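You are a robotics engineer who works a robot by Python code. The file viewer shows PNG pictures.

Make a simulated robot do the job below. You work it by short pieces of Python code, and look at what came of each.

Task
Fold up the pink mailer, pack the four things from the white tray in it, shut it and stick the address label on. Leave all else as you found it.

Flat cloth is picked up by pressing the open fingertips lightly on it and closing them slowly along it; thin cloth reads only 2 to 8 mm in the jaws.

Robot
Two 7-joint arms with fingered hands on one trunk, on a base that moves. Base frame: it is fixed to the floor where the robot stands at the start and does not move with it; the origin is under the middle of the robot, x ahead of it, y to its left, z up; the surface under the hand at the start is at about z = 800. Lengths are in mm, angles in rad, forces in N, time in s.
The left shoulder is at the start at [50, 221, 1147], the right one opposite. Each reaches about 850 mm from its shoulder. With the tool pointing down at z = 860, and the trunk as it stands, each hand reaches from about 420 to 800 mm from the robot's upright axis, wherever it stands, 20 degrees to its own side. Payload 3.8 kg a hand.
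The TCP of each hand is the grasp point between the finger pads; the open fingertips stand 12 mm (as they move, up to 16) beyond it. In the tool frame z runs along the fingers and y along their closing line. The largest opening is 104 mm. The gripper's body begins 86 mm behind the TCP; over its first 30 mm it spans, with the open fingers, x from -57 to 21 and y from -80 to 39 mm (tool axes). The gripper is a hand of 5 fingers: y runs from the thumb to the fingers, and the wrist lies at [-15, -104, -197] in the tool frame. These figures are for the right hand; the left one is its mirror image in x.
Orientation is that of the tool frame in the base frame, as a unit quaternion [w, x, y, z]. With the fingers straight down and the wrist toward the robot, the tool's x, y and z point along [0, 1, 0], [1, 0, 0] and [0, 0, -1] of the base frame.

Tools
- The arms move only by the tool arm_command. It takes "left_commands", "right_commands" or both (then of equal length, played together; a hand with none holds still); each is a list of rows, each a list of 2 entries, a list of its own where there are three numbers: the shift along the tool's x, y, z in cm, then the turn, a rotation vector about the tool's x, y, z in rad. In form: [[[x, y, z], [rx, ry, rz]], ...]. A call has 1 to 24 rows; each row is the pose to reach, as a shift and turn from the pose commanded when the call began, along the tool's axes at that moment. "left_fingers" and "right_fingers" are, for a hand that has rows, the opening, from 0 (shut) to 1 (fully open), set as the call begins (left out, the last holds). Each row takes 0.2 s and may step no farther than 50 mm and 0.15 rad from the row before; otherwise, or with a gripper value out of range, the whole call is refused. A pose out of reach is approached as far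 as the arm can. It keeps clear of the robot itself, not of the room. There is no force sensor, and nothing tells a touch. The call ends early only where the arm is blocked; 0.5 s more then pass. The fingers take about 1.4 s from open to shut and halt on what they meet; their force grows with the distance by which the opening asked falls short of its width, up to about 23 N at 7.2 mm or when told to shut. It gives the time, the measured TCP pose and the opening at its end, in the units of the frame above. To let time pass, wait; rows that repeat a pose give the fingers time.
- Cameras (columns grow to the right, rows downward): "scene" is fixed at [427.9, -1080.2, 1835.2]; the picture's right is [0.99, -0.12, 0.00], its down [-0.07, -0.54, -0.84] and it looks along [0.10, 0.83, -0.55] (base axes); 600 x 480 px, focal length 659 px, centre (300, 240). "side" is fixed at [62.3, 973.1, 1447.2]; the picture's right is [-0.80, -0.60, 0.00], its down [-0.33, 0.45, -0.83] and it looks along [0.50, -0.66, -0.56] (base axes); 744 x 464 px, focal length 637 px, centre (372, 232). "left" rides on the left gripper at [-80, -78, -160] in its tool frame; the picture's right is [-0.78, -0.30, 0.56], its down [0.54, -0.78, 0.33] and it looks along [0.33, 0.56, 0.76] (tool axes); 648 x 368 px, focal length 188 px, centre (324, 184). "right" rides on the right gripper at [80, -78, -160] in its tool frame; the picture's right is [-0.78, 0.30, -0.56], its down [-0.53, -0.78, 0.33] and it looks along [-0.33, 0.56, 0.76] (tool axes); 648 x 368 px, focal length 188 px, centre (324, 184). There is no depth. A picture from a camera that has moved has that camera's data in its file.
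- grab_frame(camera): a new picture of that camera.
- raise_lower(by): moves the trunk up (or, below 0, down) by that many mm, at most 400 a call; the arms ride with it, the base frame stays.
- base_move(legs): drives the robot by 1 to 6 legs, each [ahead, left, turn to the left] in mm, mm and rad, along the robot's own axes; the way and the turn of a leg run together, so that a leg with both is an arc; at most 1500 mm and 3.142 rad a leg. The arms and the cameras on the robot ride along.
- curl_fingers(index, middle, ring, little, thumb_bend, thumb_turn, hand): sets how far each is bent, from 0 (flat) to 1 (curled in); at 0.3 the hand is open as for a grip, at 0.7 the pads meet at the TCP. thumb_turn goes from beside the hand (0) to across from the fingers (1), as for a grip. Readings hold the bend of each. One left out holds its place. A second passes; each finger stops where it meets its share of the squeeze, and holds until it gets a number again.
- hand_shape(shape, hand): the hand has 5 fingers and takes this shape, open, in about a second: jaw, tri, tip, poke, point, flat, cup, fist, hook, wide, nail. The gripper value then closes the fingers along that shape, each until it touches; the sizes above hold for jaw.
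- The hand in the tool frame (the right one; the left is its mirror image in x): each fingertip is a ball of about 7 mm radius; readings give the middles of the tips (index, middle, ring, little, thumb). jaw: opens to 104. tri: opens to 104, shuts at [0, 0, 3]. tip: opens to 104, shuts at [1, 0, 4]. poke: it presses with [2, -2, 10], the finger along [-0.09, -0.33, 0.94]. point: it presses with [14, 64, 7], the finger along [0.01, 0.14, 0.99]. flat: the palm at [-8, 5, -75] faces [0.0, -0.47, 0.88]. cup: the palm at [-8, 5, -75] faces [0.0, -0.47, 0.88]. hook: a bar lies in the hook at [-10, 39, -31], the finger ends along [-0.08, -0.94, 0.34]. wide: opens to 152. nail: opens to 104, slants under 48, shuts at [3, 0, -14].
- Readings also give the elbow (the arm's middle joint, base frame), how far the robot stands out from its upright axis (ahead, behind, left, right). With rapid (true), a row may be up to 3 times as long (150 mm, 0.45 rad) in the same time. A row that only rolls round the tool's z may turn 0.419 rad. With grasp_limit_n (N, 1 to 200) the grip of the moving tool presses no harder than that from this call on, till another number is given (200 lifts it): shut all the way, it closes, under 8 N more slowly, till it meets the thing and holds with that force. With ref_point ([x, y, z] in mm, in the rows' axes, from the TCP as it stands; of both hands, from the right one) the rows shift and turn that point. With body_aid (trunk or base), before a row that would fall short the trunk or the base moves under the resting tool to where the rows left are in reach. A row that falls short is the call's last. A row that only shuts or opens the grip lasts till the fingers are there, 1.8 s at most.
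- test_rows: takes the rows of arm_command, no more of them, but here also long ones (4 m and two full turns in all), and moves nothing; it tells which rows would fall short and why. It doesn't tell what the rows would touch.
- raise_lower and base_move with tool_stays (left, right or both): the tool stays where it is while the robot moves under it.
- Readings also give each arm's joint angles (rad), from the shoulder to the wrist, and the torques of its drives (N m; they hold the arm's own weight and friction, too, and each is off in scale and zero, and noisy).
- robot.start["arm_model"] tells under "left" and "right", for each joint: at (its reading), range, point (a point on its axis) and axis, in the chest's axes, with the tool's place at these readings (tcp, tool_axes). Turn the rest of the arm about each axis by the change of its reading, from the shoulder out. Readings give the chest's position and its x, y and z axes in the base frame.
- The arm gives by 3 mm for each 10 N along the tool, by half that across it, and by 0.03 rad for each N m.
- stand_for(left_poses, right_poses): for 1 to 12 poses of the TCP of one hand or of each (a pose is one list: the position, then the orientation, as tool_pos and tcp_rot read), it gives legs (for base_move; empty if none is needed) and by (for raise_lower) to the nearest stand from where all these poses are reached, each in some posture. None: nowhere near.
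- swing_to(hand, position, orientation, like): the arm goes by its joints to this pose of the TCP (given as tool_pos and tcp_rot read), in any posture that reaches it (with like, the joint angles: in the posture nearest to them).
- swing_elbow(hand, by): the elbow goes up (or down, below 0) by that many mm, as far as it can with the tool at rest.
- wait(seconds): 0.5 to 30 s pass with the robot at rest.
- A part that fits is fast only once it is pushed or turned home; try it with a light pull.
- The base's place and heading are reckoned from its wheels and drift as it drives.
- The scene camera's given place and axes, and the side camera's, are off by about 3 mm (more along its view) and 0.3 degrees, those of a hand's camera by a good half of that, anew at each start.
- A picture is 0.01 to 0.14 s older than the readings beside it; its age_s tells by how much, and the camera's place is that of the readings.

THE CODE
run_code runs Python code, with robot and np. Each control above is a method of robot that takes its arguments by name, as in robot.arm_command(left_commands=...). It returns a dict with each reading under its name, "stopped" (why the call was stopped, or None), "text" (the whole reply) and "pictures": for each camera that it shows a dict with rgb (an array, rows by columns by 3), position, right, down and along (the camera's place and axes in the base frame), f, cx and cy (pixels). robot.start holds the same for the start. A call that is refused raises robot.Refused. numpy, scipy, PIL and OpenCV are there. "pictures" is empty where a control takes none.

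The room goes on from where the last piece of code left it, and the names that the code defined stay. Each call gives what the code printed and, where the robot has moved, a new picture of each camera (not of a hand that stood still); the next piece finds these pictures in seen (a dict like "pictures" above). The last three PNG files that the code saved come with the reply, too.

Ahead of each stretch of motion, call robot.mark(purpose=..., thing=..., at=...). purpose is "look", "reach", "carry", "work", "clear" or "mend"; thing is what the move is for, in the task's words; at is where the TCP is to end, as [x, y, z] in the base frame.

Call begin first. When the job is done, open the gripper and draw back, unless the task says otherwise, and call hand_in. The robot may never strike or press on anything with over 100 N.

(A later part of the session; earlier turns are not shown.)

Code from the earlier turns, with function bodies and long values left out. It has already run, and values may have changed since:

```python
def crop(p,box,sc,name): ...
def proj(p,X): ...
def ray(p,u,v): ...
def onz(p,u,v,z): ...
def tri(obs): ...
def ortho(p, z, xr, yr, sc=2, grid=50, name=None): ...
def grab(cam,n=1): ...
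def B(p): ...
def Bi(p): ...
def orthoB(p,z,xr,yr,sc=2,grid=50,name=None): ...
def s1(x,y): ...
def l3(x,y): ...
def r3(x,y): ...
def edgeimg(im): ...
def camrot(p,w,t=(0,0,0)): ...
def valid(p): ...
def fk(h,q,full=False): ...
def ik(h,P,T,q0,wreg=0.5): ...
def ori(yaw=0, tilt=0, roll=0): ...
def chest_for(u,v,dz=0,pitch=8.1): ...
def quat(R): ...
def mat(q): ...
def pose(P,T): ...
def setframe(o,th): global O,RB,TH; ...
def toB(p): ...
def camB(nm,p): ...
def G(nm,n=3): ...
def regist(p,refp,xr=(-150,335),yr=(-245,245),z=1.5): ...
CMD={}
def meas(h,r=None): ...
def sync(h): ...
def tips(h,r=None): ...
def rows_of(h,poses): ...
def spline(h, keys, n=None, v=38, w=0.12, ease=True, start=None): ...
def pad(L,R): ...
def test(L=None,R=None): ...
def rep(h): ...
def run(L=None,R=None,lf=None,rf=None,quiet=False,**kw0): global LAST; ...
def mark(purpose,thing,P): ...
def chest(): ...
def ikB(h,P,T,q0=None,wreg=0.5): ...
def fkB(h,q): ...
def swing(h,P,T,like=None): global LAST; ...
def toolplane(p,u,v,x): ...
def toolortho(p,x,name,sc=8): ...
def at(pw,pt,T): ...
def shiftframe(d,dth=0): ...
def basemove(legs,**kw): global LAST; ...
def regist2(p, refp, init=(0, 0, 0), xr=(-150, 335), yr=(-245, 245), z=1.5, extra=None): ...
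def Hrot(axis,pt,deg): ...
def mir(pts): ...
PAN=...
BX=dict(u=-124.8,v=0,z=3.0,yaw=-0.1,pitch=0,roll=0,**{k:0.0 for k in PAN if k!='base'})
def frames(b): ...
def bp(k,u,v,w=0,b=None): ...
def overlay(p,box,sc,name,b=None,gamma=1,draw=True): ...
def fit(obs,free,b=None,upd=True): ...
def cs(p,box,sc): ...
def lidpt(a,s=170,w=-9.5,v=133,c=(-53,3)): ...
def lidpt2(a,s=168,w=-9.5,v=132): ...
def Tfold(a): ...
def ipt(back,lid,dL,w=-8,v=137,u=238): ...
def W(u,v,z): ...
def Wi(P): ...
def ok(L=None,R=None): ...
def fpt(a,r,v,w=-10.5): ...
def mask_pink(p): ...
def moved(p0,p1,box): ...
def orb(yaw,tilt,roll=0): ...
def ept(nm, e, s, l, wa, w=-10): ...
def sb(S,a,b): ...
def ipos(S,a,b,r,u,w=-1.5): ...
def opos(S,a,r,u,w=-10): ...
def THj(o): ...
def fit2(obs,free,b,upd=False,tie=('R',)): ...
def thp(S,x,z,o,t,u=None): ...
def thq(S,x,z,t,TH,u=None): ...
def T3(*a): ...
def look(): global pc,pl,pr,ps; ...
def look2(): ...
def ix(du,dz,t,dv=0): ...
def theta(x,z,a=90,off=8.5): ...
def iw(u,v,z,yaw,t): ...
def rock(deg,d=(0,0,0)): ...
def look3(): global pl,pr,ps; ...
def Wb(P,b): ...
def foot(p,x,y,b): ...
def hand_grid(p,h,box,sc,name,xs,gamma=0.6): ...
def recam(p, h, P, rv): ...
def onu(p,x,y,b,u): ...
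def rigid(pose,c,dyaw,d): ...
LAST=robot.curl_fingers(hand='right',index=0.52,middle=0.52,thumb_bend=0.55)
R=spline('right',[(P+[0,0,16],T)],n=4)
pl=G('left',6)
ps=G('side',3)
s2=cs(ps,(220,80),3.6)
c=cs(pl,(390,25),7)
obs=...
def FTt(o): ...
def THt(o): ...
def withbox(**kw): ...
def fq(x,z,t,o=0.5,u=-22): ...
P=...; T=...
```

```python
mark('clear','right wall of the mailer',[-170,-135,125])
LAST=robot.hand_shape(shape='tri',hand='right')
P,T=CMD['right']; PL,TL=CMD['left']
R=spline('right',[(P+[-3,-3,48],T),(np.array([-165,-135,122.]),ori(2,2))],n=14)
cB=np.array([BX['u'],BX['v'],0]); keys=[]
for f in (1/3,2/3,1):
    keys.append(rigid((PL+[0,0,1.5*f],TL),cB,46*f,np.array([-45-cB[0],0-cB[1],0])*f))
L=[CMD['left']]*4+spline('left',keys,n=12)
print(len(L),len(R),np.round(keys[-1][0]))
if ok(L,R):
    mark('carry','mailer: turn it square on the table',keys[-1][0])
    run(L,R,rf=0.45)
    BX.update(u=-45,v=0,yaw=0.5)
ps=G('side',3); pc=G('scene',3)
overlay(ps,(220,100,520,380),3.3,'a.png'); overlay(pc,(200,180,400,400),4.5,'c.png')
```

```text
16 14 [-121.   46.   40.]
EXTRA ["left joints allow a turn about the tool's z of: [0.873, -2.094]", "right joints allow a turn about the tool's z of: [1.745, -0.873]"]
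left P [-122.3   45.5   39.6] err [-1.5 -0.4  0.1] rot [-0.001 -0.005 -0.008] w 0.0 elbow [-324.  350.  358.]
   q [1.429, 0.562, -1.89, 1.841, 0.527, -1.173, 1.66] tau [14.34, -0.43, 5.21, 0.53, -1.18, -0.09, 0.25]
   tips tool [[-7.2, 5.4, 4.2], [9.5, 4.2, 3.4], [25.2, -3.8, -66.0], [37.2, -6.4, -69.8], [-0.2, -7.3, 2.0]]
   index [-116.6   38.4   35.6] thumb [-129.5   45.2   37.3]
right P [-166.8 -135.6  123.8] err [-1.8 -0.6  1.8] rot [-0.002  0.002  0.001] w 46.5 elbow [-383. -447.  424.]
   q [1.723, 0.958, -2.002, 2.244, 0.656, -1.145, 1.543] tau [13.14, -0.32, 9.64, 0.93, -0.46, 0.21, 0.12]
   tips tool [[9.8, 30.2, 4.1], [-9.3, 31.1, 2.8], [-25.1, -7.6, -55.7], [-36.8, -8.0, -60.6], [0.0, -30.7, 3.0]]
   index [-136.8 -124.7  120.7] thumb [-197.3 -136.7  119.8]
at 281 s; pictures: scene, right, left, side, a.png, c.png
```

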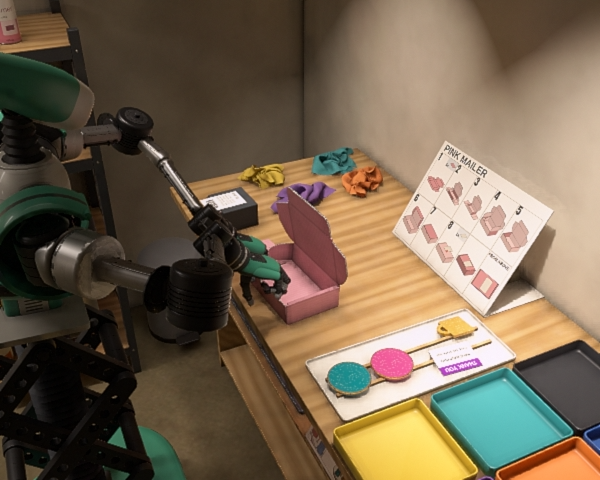

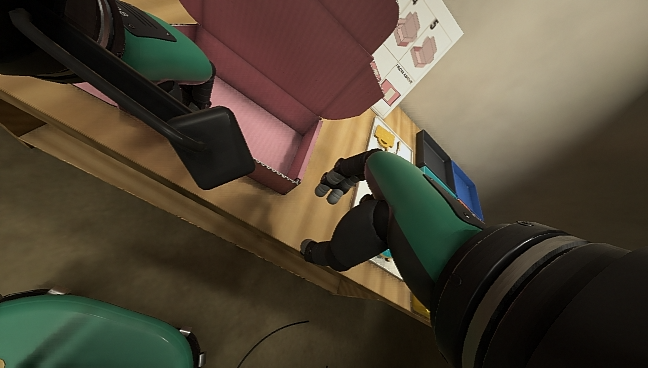

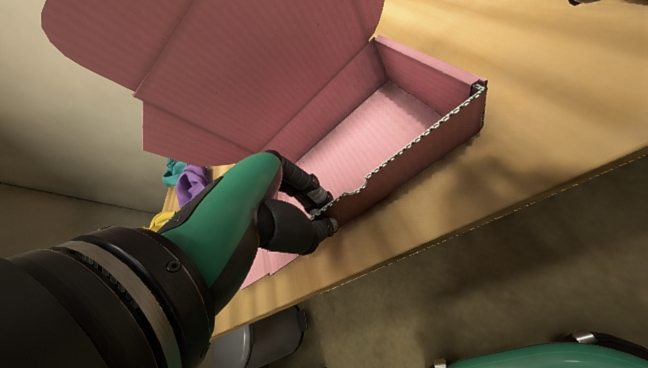

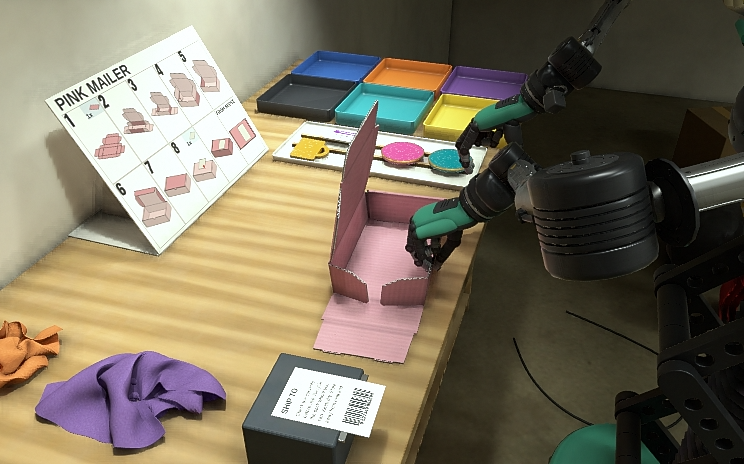

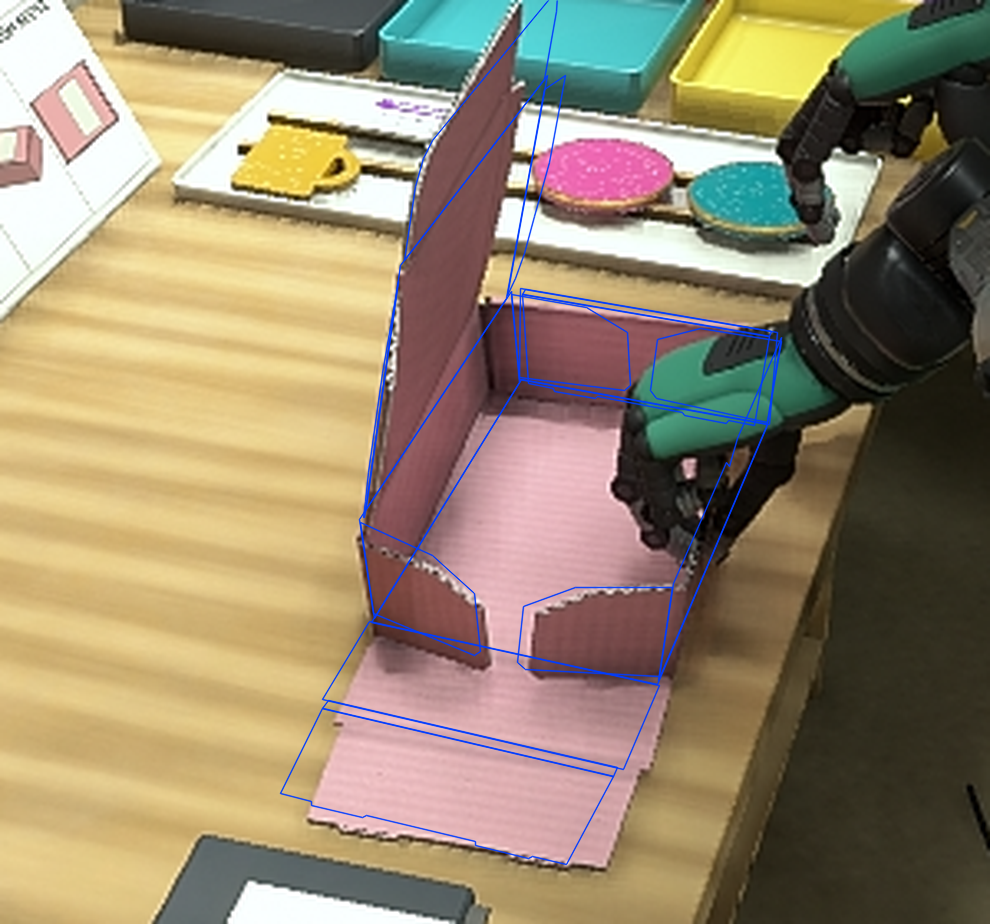

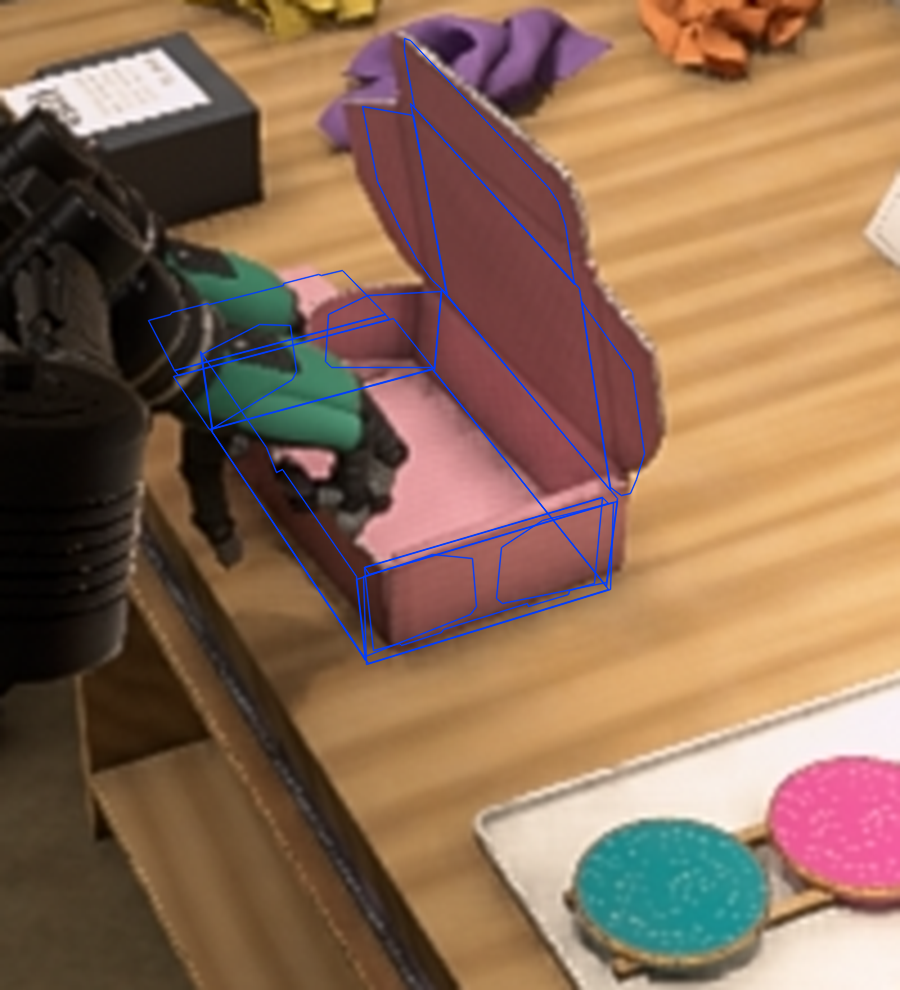

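```python
s2=cs(ps,(220,100),3.3); c_=cs(pc,(200,180),4.5)
obs=[s2(308,818,'iL',66,240),s2(607,868,'iL',-66,240),s2(335,722,'oL',73,176),s2(650,770,'oL',-73,176),s2(360,538,'back',131,113),s2(685,590,'front',-131,113),s2(486,300,'oR',73,-176),s2(521,87,'lid',270,-105),
 s2(489,668,'eBL',77,178),s2(537,678,'eFL',-77,178),c_(393,642,'oR',-73,-116),c_(625,568,'oR',73,-116),c_(626,483,'oR',73,-176),c_(345,100,'dL',247,155),c_(398,105,'dL',262,105),c_(425,287,'lid',131,105)]
b2=fit2(obs,['u','v','yaw','front','back','lid','eFL','eBL','dL'],BX,upd=True)
overlay(ps,(220,100,520,380),3.3,'a.png'); overlay(pc,(200,180,400,400),4.5,'c.png')
overlay(ps,(315,255,435,325),8,'b.png',draw=False,gamma=0.7)
print(np.round([Wi(t) for t in tips('left')],1))
```

```text
{'u': -40.4, 'v': 6.7, 'yaw': 5.9, 'front': 85.3, 'back': 85.1, 'lid': 15.0, 'eFL': 68.8, 'eBL': 71.2, 'dL': 8.0} res [-0.2, 0.9, -0.3, 1.4, 0.1, -0.1, -0.3, 0.9, 0.4, -0.1, 0.5, -1.5, 0.0, -1.3, -0.7, -1.5, -0.3, -0.3, -0.6, 0.1, -0.0, 2.9, -0.5, -0.3, -0.1, -0.6, -0.2, -0.4, -1.5, 1.0, 0.8, -0.1]
[[-72.6  39.4  35.6]
 [-72.3  56.1  36.4]
 [-81.6  72.8 105.4]
 [-83.3  85.  109.1]
 [-84.7  47.5  37.3]]
at 281 s; pictures: a.png, c.png, b.png
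```

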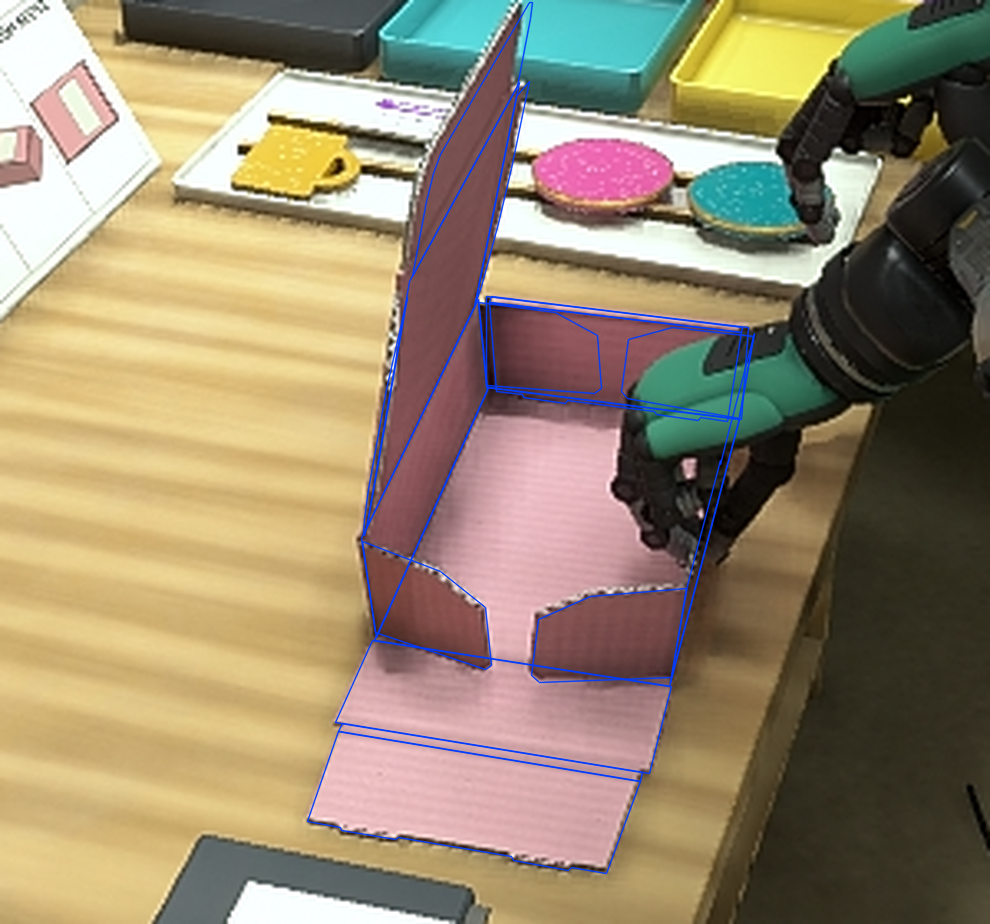

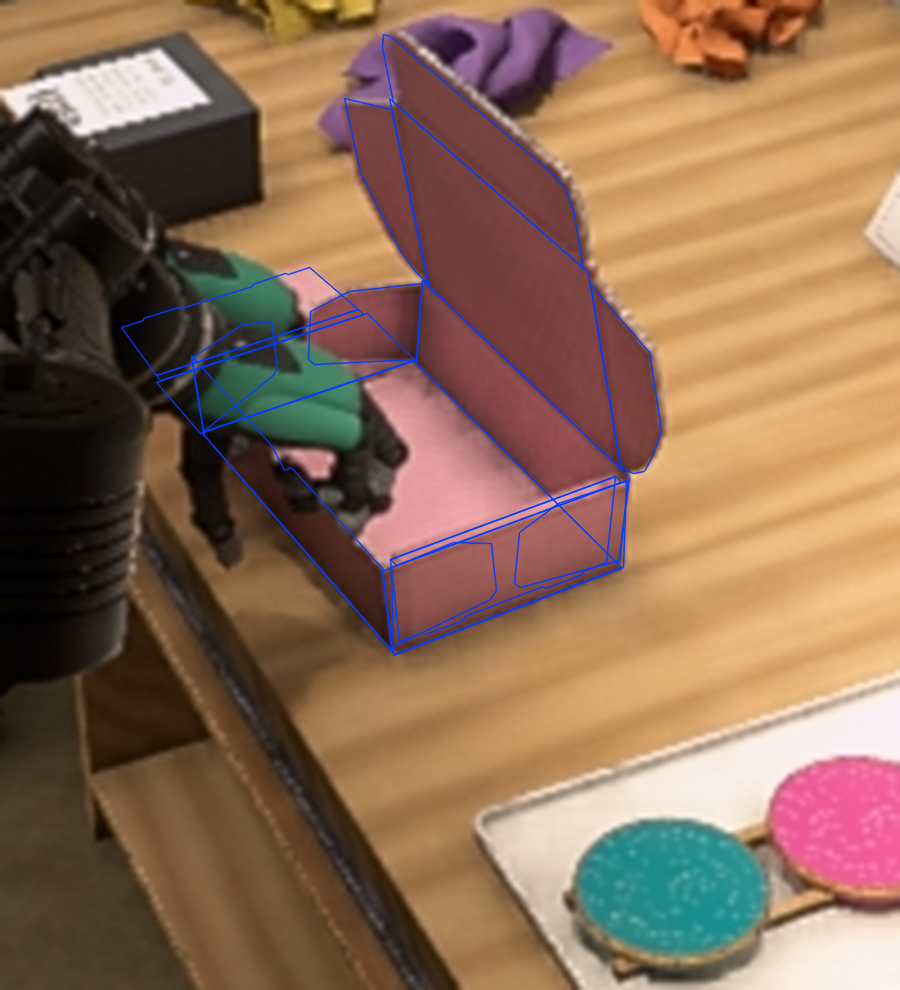

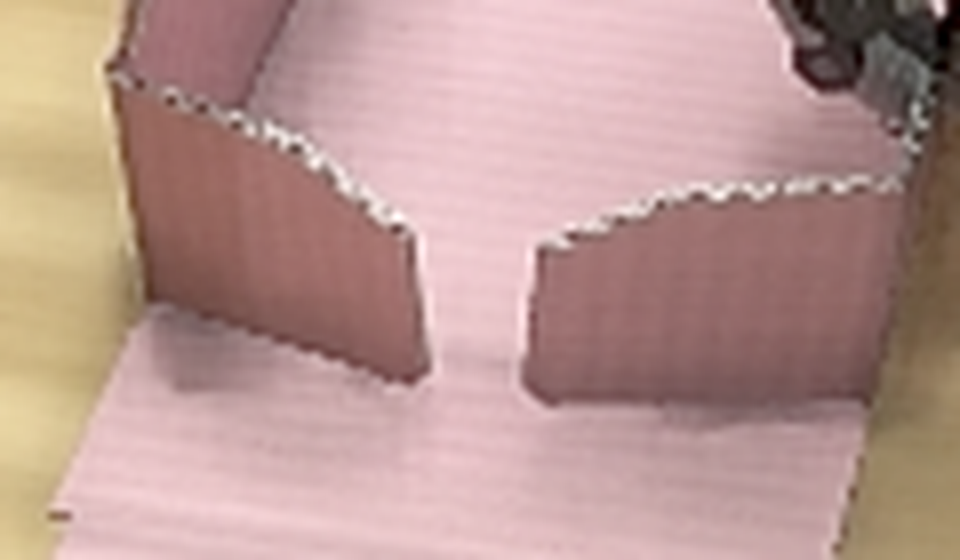

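```python
ps=G('side',8)
overlay(ps,(310,130,390,280),6.5,'a.png',draw=False,gamma=0.7)
overlay(ps,(310,130,390,280),6.5,'b.png',gamma=0.7)
for d in (0,8,16):
    b=dict(BX); b['dL']=d; F=frames(b)
    print(d,[np.round((proj(ps,(F['dL']@[u,v,0,1])[:3]).ravel()-[310,130])*6.5).tolist() for u,v in [(262,105),(247,155),(193,155),(165,141),(133,105)]])
```

```text
0 [[216.0, 389.0], [143.0, 563.0], [110.0, 761.0], [111.0, 822.0], [137.0, 838.0]]
8 [[216.0, 389.0], [175.0, 571.0], [140.0, 768.0], [133.0, 827.0], [137.0, 838.0]]
16 [[216.0, 389.0], [207.0, 576.0], [172.0, 773.0], [155.0, 830.0], [137.0, 838.0]]
at 281 s; pictures: a.png, b.png
```

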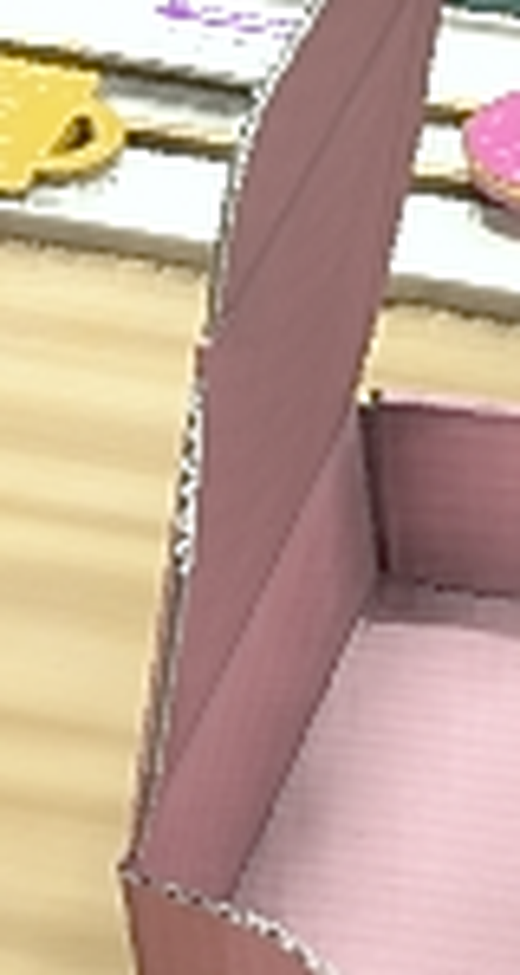

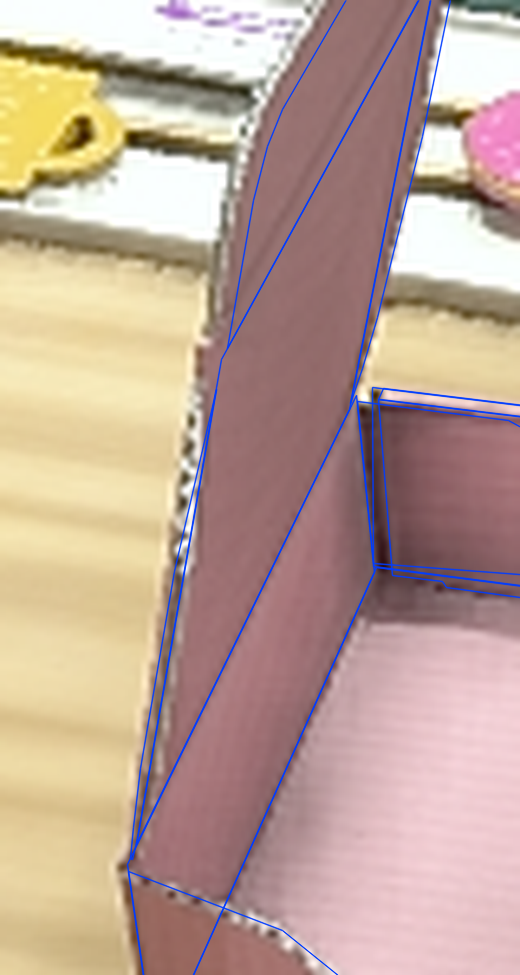

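```python
BX.update(lid=13.5,dL=15)
PL,TL=CMD['left']
fl=lambda u,x=133,z=108: at(W(u,x,z),FTt(0.5),orb(-25,35))
L=[CMD['left']]+spline('left',[(PL+[0,4,45],TL),(W(-55,105,108),orb(-14,16)),fl(38)],n=14)
R=[CMD['right']]*5+spline('right',[(W(-80,-70,100),orb(0,2)),(W(-75,-56,70),orb(0,2)),(W(-75,-55,40),orb(0,2))],n=12)
if ok(L,R):
    mark('reach','front wall of the mailer (right hand), left dust flap (left hand)',W(-75,-55,40))
    run(L,R,lf=0.5,rf=0.3)
    print(np.round([Wi(t) for t in tips('right')],1))
    run(None,[CMD['right']],rf=0)
    print(np.round([Wi(t) for t in tips('right')],1))
ps=G('side',3); pr=G('right',3)
overlay(ps,(220,100,520,380),3.3,'a.png'); overlay(pr,(100,0,460,260),2.8,'c.png',gamma=0.7)
```

```text
EXTRA ["left joints allow a turn about the tool's z of: [5.236, -2.967]", "right joints allow a turn about the tool's z of: [2.269, -0.873]"]
left P [-43.2 152.8  92.4] err [0.7 0.3 0.1] rot [-0.007  0.001 -0.004] w 51.8 elbow [-416.  454.  352.]
   q [1.264, 1.016, -1.808, 1.855, -0.511, -0.585, 1.946] tau [13.47, 1.84, 5.35, 2.29, -1.03, -0.32, 0.16]
   tips tool [[-9.3, 33.3, 4.2], [9.0, 32.7, 4.2], [25.0, -7.3, -55.7], [36.3, -9.2, -61.9], [0.3, -33.9, 3.2]]
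   index [-18.3 134.3 108.2] thumb [-67.6 161.5  70.3]
right P [-111.3  -56.7   40.6] err [-1.9 -1.   0.6] rot [-0.002 -0.002 -0.002] w 30.5 elbow [-323. -359.  381.]
   q [1.527, 0.578, -1.997, 1.824, 0.565, -1.014, 1.604] tau [16.7, 0.5, 10.07, 1.04, -0.56, 0.11, 0.25]
   tips tool [[9.0, 22.7, 4.3], [-9.6, 23.3, 4.6], [-25.1, -7.6, -55.7], [-36.4, -7.9, -61.2], [-0.1, -23.0, 2.9]]
   index [-89.4 -45.5  37.1] thumb [-134.   -59.2   36.8]
[[-54.1 -46.8  37.1]
 [-53.5 -65.4  36.9]
 [-86.7 -80.8  96. ]
 [-87.2 -92.1 101.5]
 [-99.9 -55.9  36.8]]
EXTRA ["right joints allow a turn about the tool's z of: [2.269, -0.873]"]
right P [-111.4  -56.6   41. ] err [-2.  -0.8  1. ] rot [ 0.002 -0.004  0.001] w 0.4 elbow [-323. -359.  381.]
   q [1.527, 0.578, -1.997, 1.826, 0.565, -1.014, 1.604] tau [16.69, 1.18, 9.78, 1.21, -0.5, 0.07, 0.18]
   tips tool [[4.4, 3.7, 4.5], [-9.8, 5.1, 3.0], [-24.5, -6.9, -60.7], [-36.0, -6.6, -66.4], [-1.2, -8.3, 1.9]]
   index [-108.   -51.8   36.7] thumb [-119.5  -58.6   38.8]
[[-73.2 -51.2  36.7]
 [-71.9 -65.4  38.2]
 [-86.4 -80.2 101.3]
 [-86.3 -91.8 107. ]
 [-85.3 -56.8  38.8]]
at 288 s; pictures: scene, right, left, side, a.png, c.png
```

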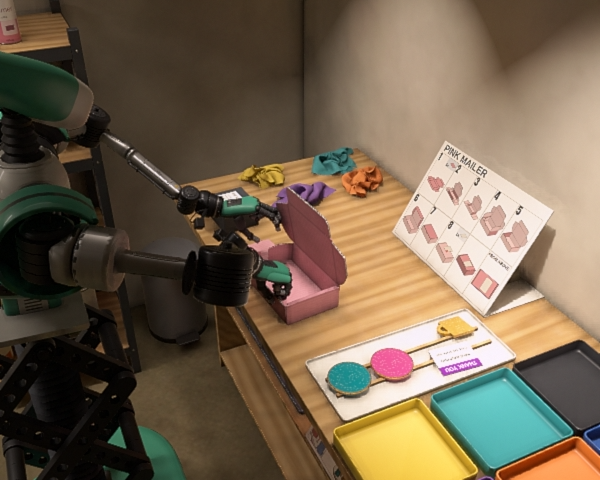

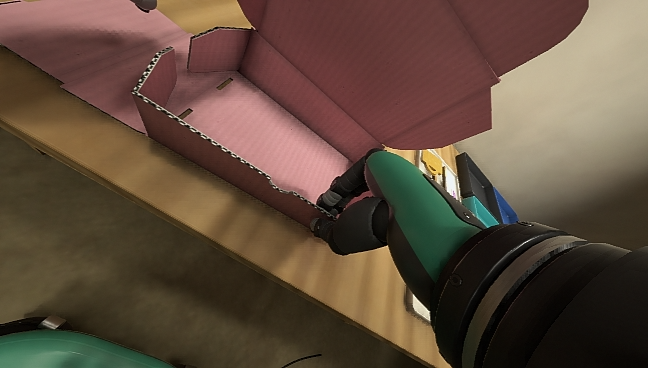

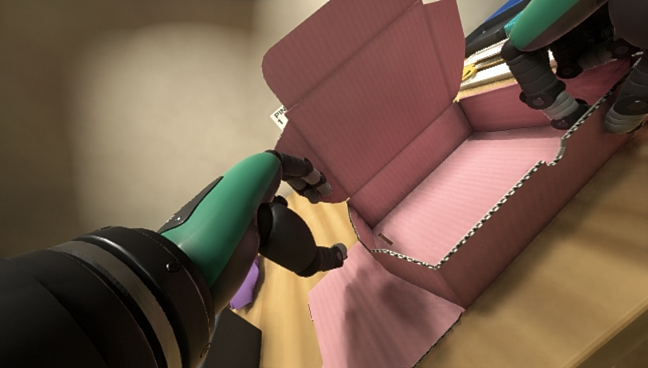

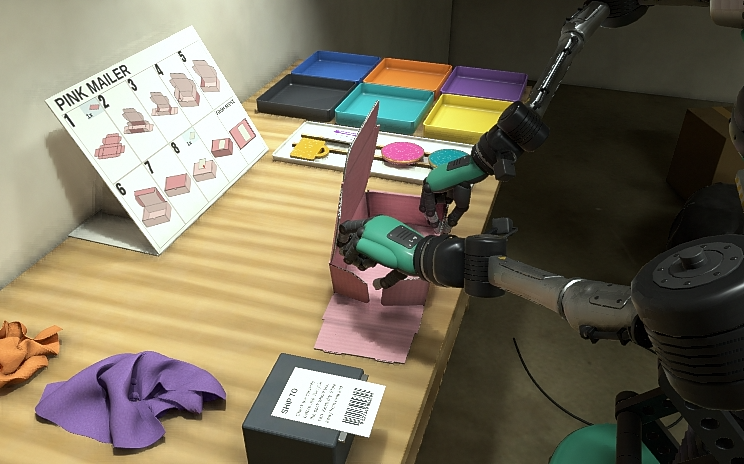

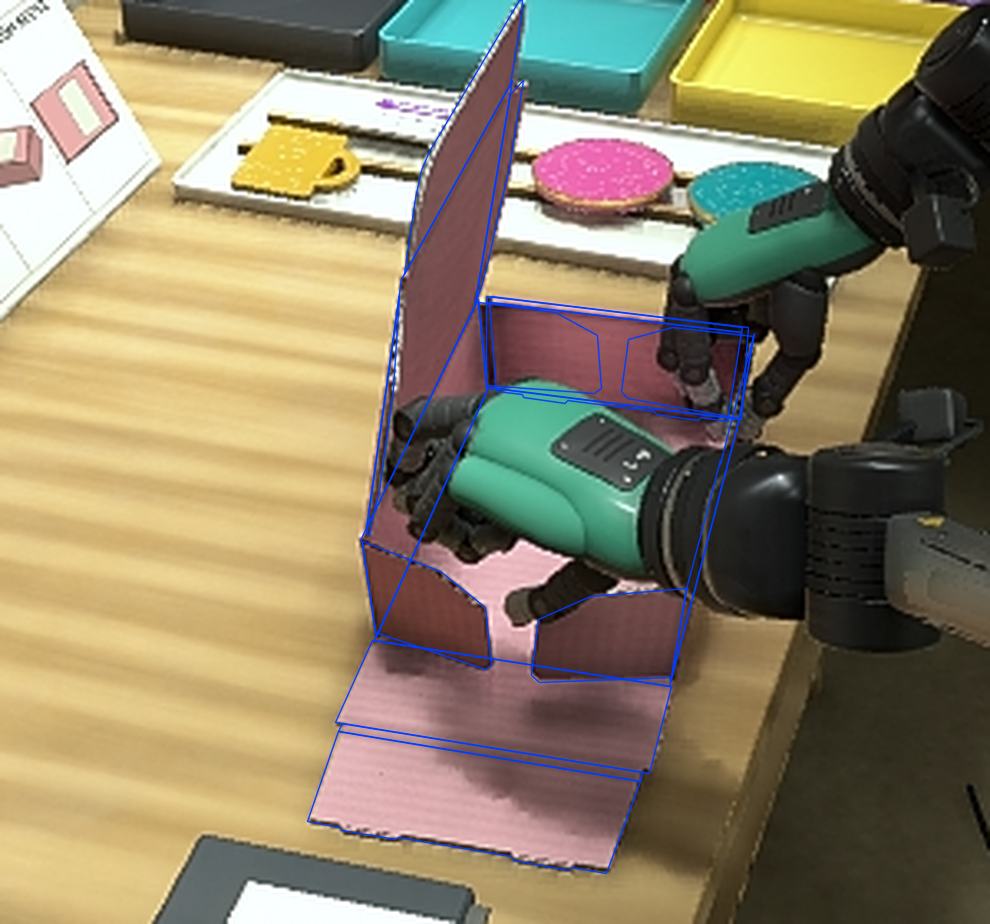

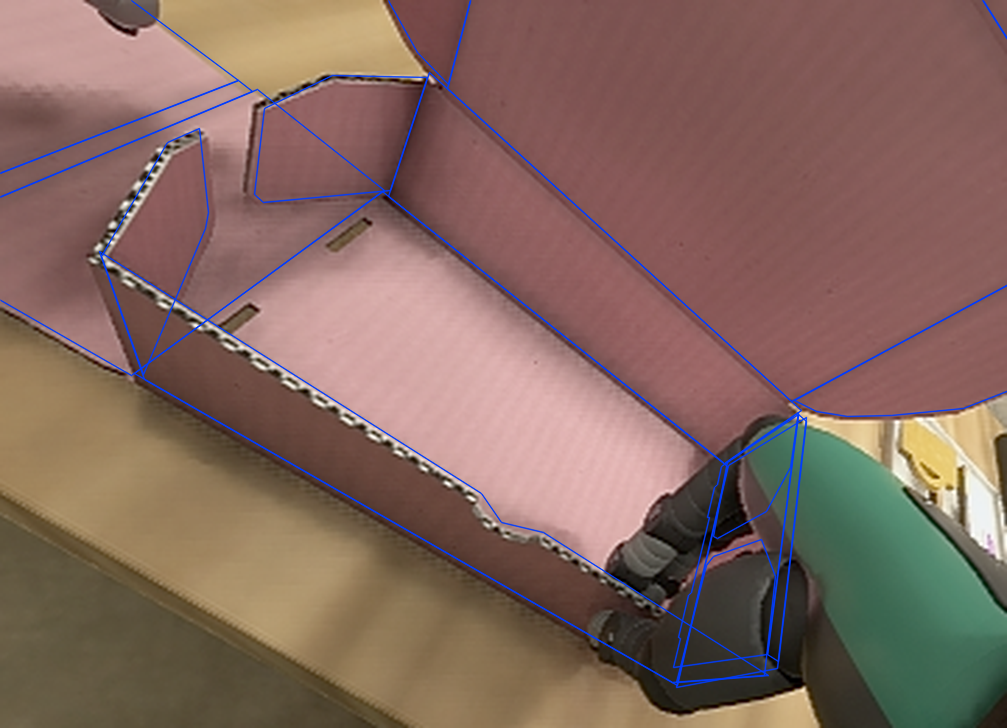

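```python
mark('work','left dust flap: bend it back clear of the side wall',fl(92)[0])
L=spline('left',[fl(65),fl(92,131,106)],n=7)
if ok(L,None): run(L,None)
ps=G('side',3); pr=G('right',3); pc=G('scene',3)
overlay(ps,(220,70,520,350),3.3,'a.png'); overlay(pc,(200,170,400,370),4.5,'c.png')
```

```text
EXTRA ["left joints allow a turn about the tool's z of: [5.411, -3.665]"]
left P [  9.4 155.7  90.1] err [-0.6 -0.3 -0.2] rot [-0.007  0.001 -0.004] w 51.7 elbow [-390.  430.  346.]
   q [1.293, 0.902, -1.789, 1.641, -0.503, -0.475, 1.991] tau [14.29, 1.67, 5.67, 1.36, -0.99, -0.33, 0.1]
   tips tool [[-9.3, 33.3, 4.2], [9.0, 32.7, 4.2], [25.0, -7.3, -55.7], [36.3, -9.2, -61.9], [0.3, -33.9, 3.2]]
   index [ 34.3 137.2 105.9] thumb [-15.  164.4  68. ]
at 290 s; pictures: scene, left, side, a.png, c.png
```

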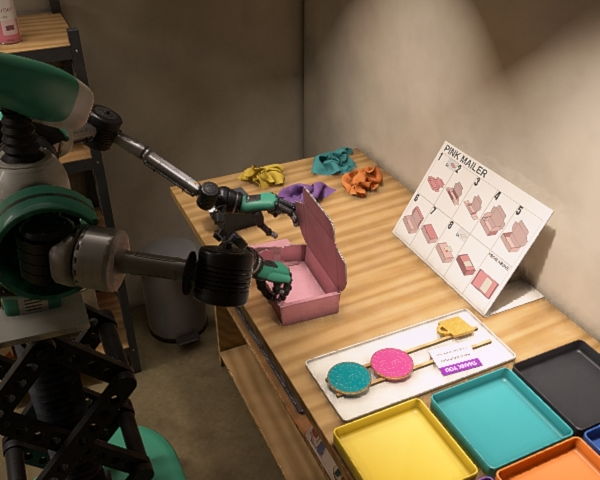

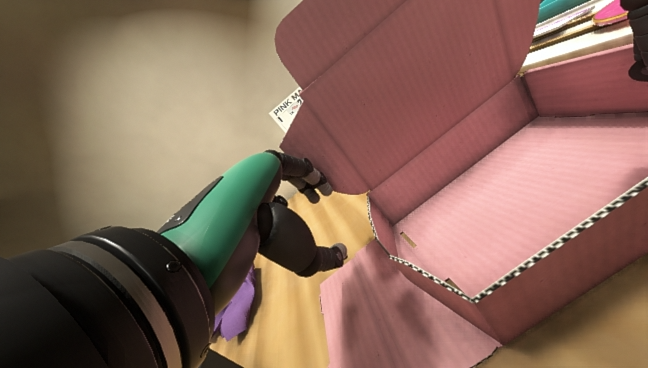

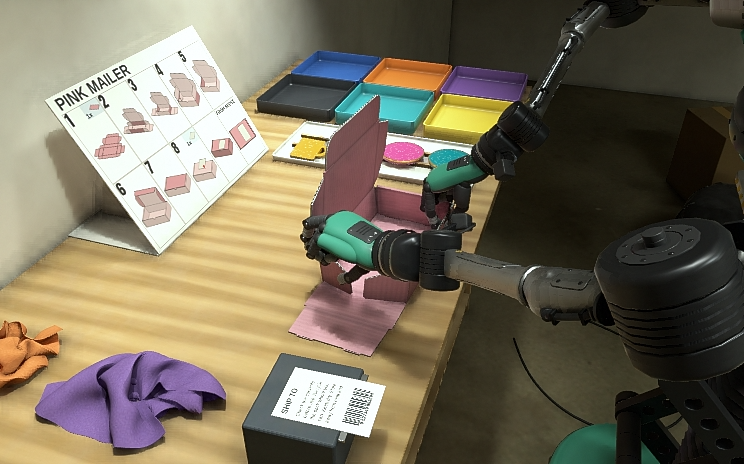

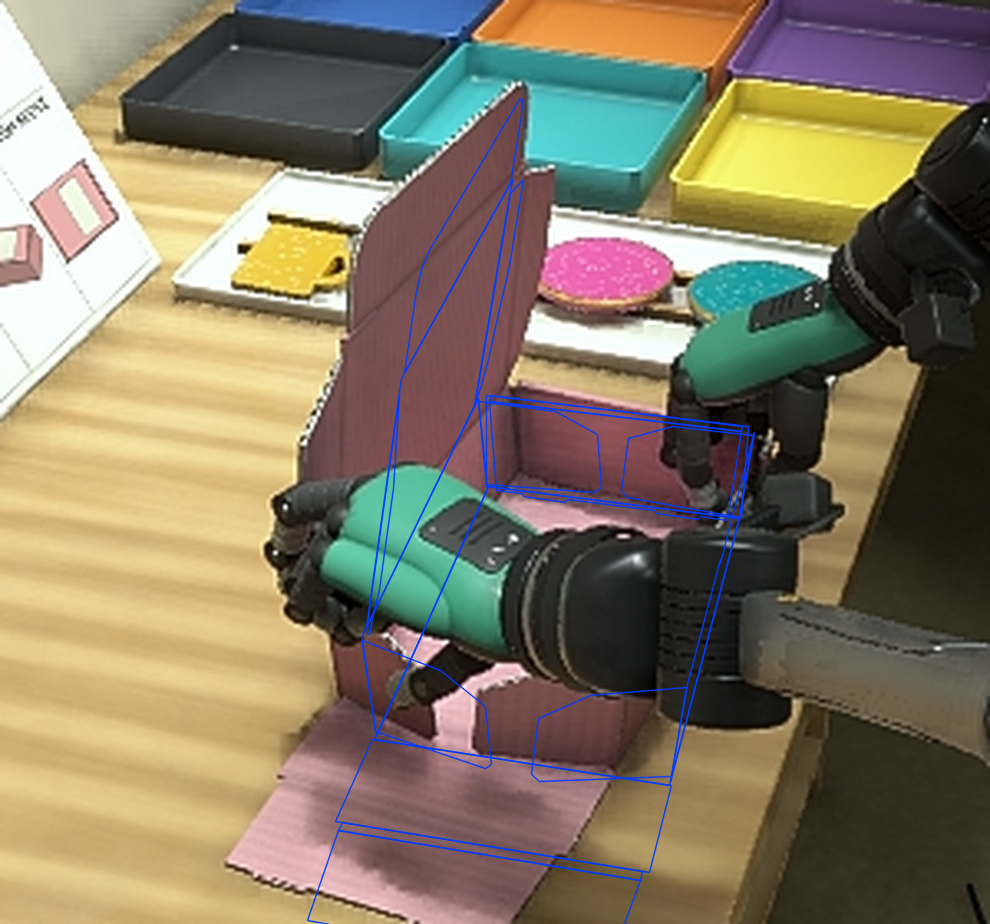

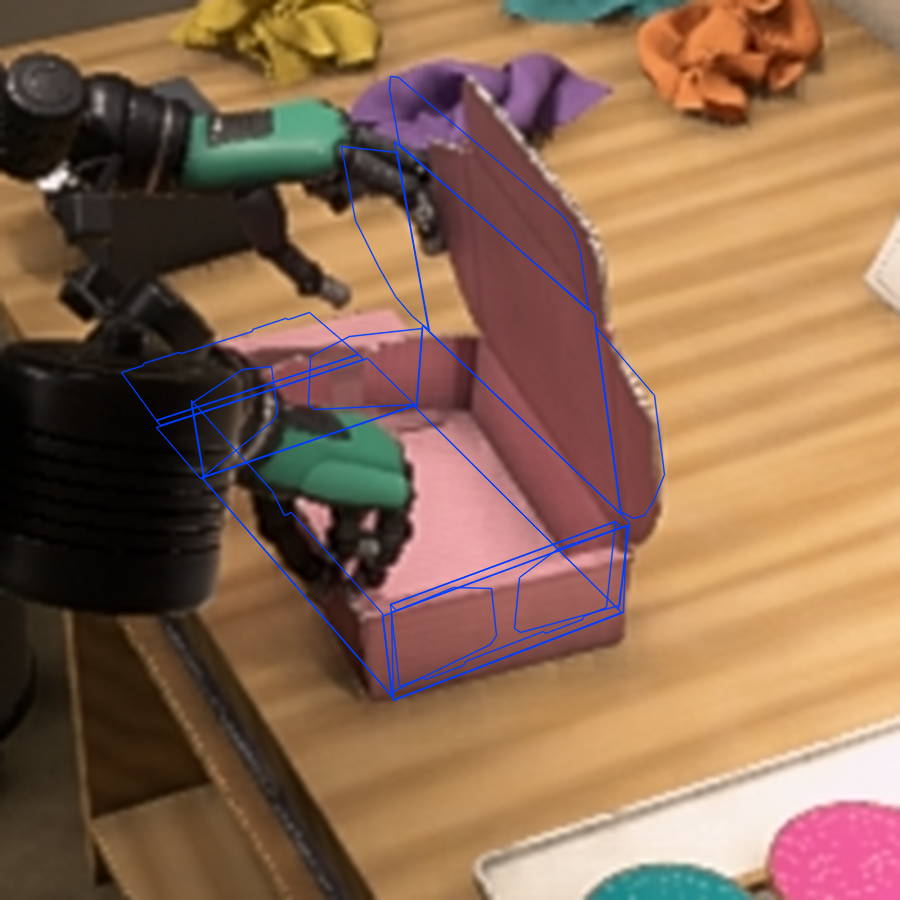

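```python
s2=cs(ps,(220,70),3.3); c_=cs(pc,(200,170),4.5)
obs=[s2(226,864,'iL',66,240),s2(277,775,'oL',73,176),s2(557,862,'oL',-73,176),s2(515,386,'oR',73,-176),s2(340,342,'lid',270,105),s2(524,170,'dR',262,-105),s2(554,169,'dR',247,-155),s2(303,440,'dL',247,155),
 c_(372,695,'oR',-73,-116),c_(624,642,'oR',73,-116),c_(628,553,'oR',73,-176),c_(430,145,'dL',247,155),c_(472,150,'dL',262,105),c_(480,337,'back',131,113)]
b2=fit2(obs,['u','v','yaw','back','lid','dL','dR'],BX,upd=True)
overlay(ps,(220,70,520,350),3.3,'a.png'); pl=G('left',3); overlay(pl,(230,0,648,368),2.4,'b.png',gamma=0.8)
print(np.round([Wi(t) for t in tips('left')],1)); rep('right')
```

```text
{'u': -31.4, 'v': -2.3, 'yaw': -4.0, 'back': 86.3, 'lid': 7.7, 'dL': 9.3, 'dR': -0.3} res [-1.6, -0.1, -0.5, -0.4, 1.6, -1.2, 0.7, -2.1, -0.3, -0.2, -0.7, 1.7, 0.3, -1.2, -0.1, 1.0, -0.2, 1.6, -0.2, -0.5, -0.4, -0.0, -0.5, -1.7, -0.7, 0.4, -0.2, -1.0]
[[ 55.7 143.7 105.9]
 [ 60.1 161.5 105.4]
 [ -0.4 194.8 131.3]
 [ -2.4 207.1 135.2]
 [  4.6 167.4  68. ]]
right P [-110.4  -54.8   41.6] err [-1.   0.9  1.6] rot [-0.002 -0.005 -0.004] w 0.0 elbow [-323. -359.  381.]
   q [1.529, 0.578, -1.995, 1.827, 0.567, -1.021, 1.607] tau [15.88, 0.07, 9.37, 1.43, -0.34, 0.15, 0.05]
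   tips tool [[10.7, 4.3, 3.3], [-10.4, 2.6, 2.5], [-24.7, -4.2, -64.9], [-38.0, -6.0, -70.9], [2.1, -7.5, 2.8]]
   index [-107.1  -43.7   38.4] thumb [-118.   -53.4   38.5]
at 290 s; pictures: a.png, b.png
```

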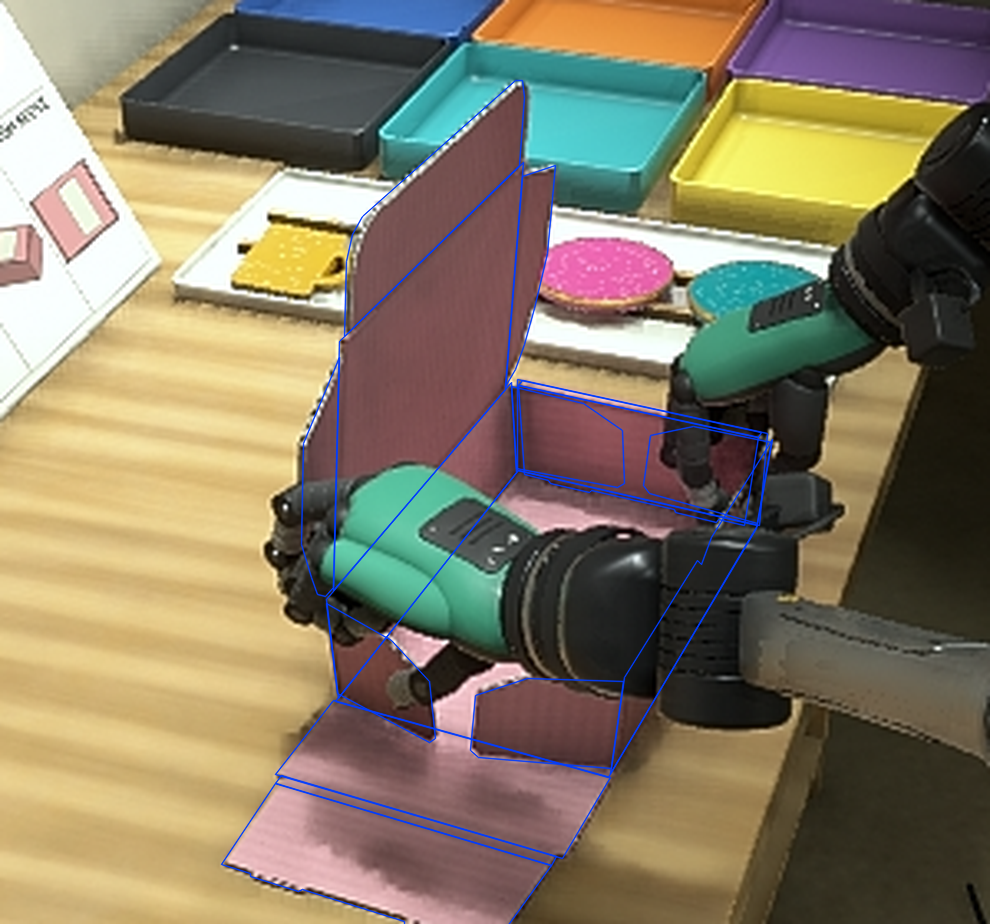

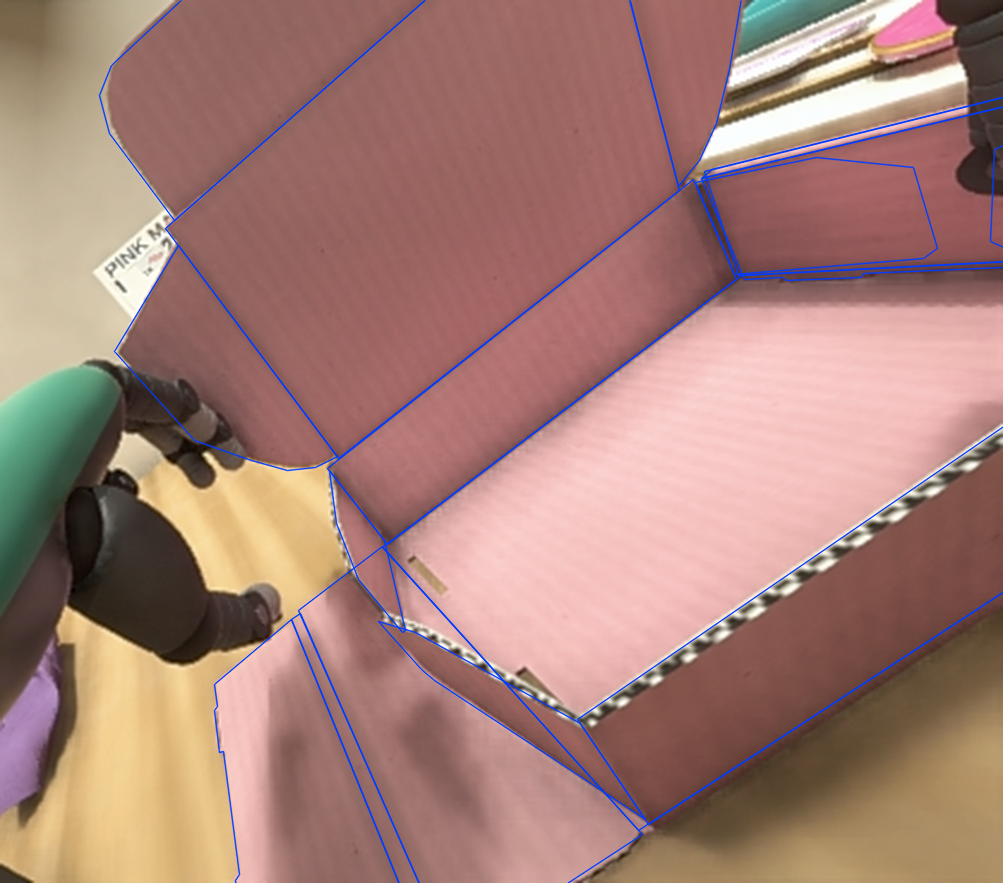

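```python
fl2=lambda u,x,z,y=-36: at(W(u,x,z),FTt(0.5),orb(y,35))
L=spline('left',[fl2(44,135,135,-22),fl2(42,85,180,-32),fl2(75,70,186),fl2(108,70,180),fl2(134,70,168)],n=15)
mark('work','lid: lean it back clear of the side wall',L[-1][0])
if ok(L,None): run(L,None)
ps=G('side',3); pr=G('right',3); pc=G('scene',3)
overlay(ps,(200,70,500,350),3.3,'a.png'); overlay(pc,(200,170,400,370),4.5,'c.png')
```

```text
EXTRA ["left joints allow a turn about the tool's z of: [0.873, -2.618]"]
left P [ 82.5  77.  151.5] err [-2.3  0.1 -0.8] rot [-0.005  0.006 -0.011] w 50.4 elbow [-335.  365.  350.]
   q [1.358, 0.627, -1.62, 1.19, -0.422, 0.124, 1.826] tau [20.37, 1.66, 6.32, -0.22, -0.09, -0.85, 0.04]
   tips tool [[-8.7, 28.8, 3.9], [9.8, 35.8, 4.2], [25.0, -7.3, -55.7], [36.3, -9.2, -61.9], [0.3, -33.9, 3.2]]
   index [ 96.5  53.7 164.9] thumb [ 62.9  94.1 129.5]
at 293 s; pictures: scene, left, side, a.png, c.png
```

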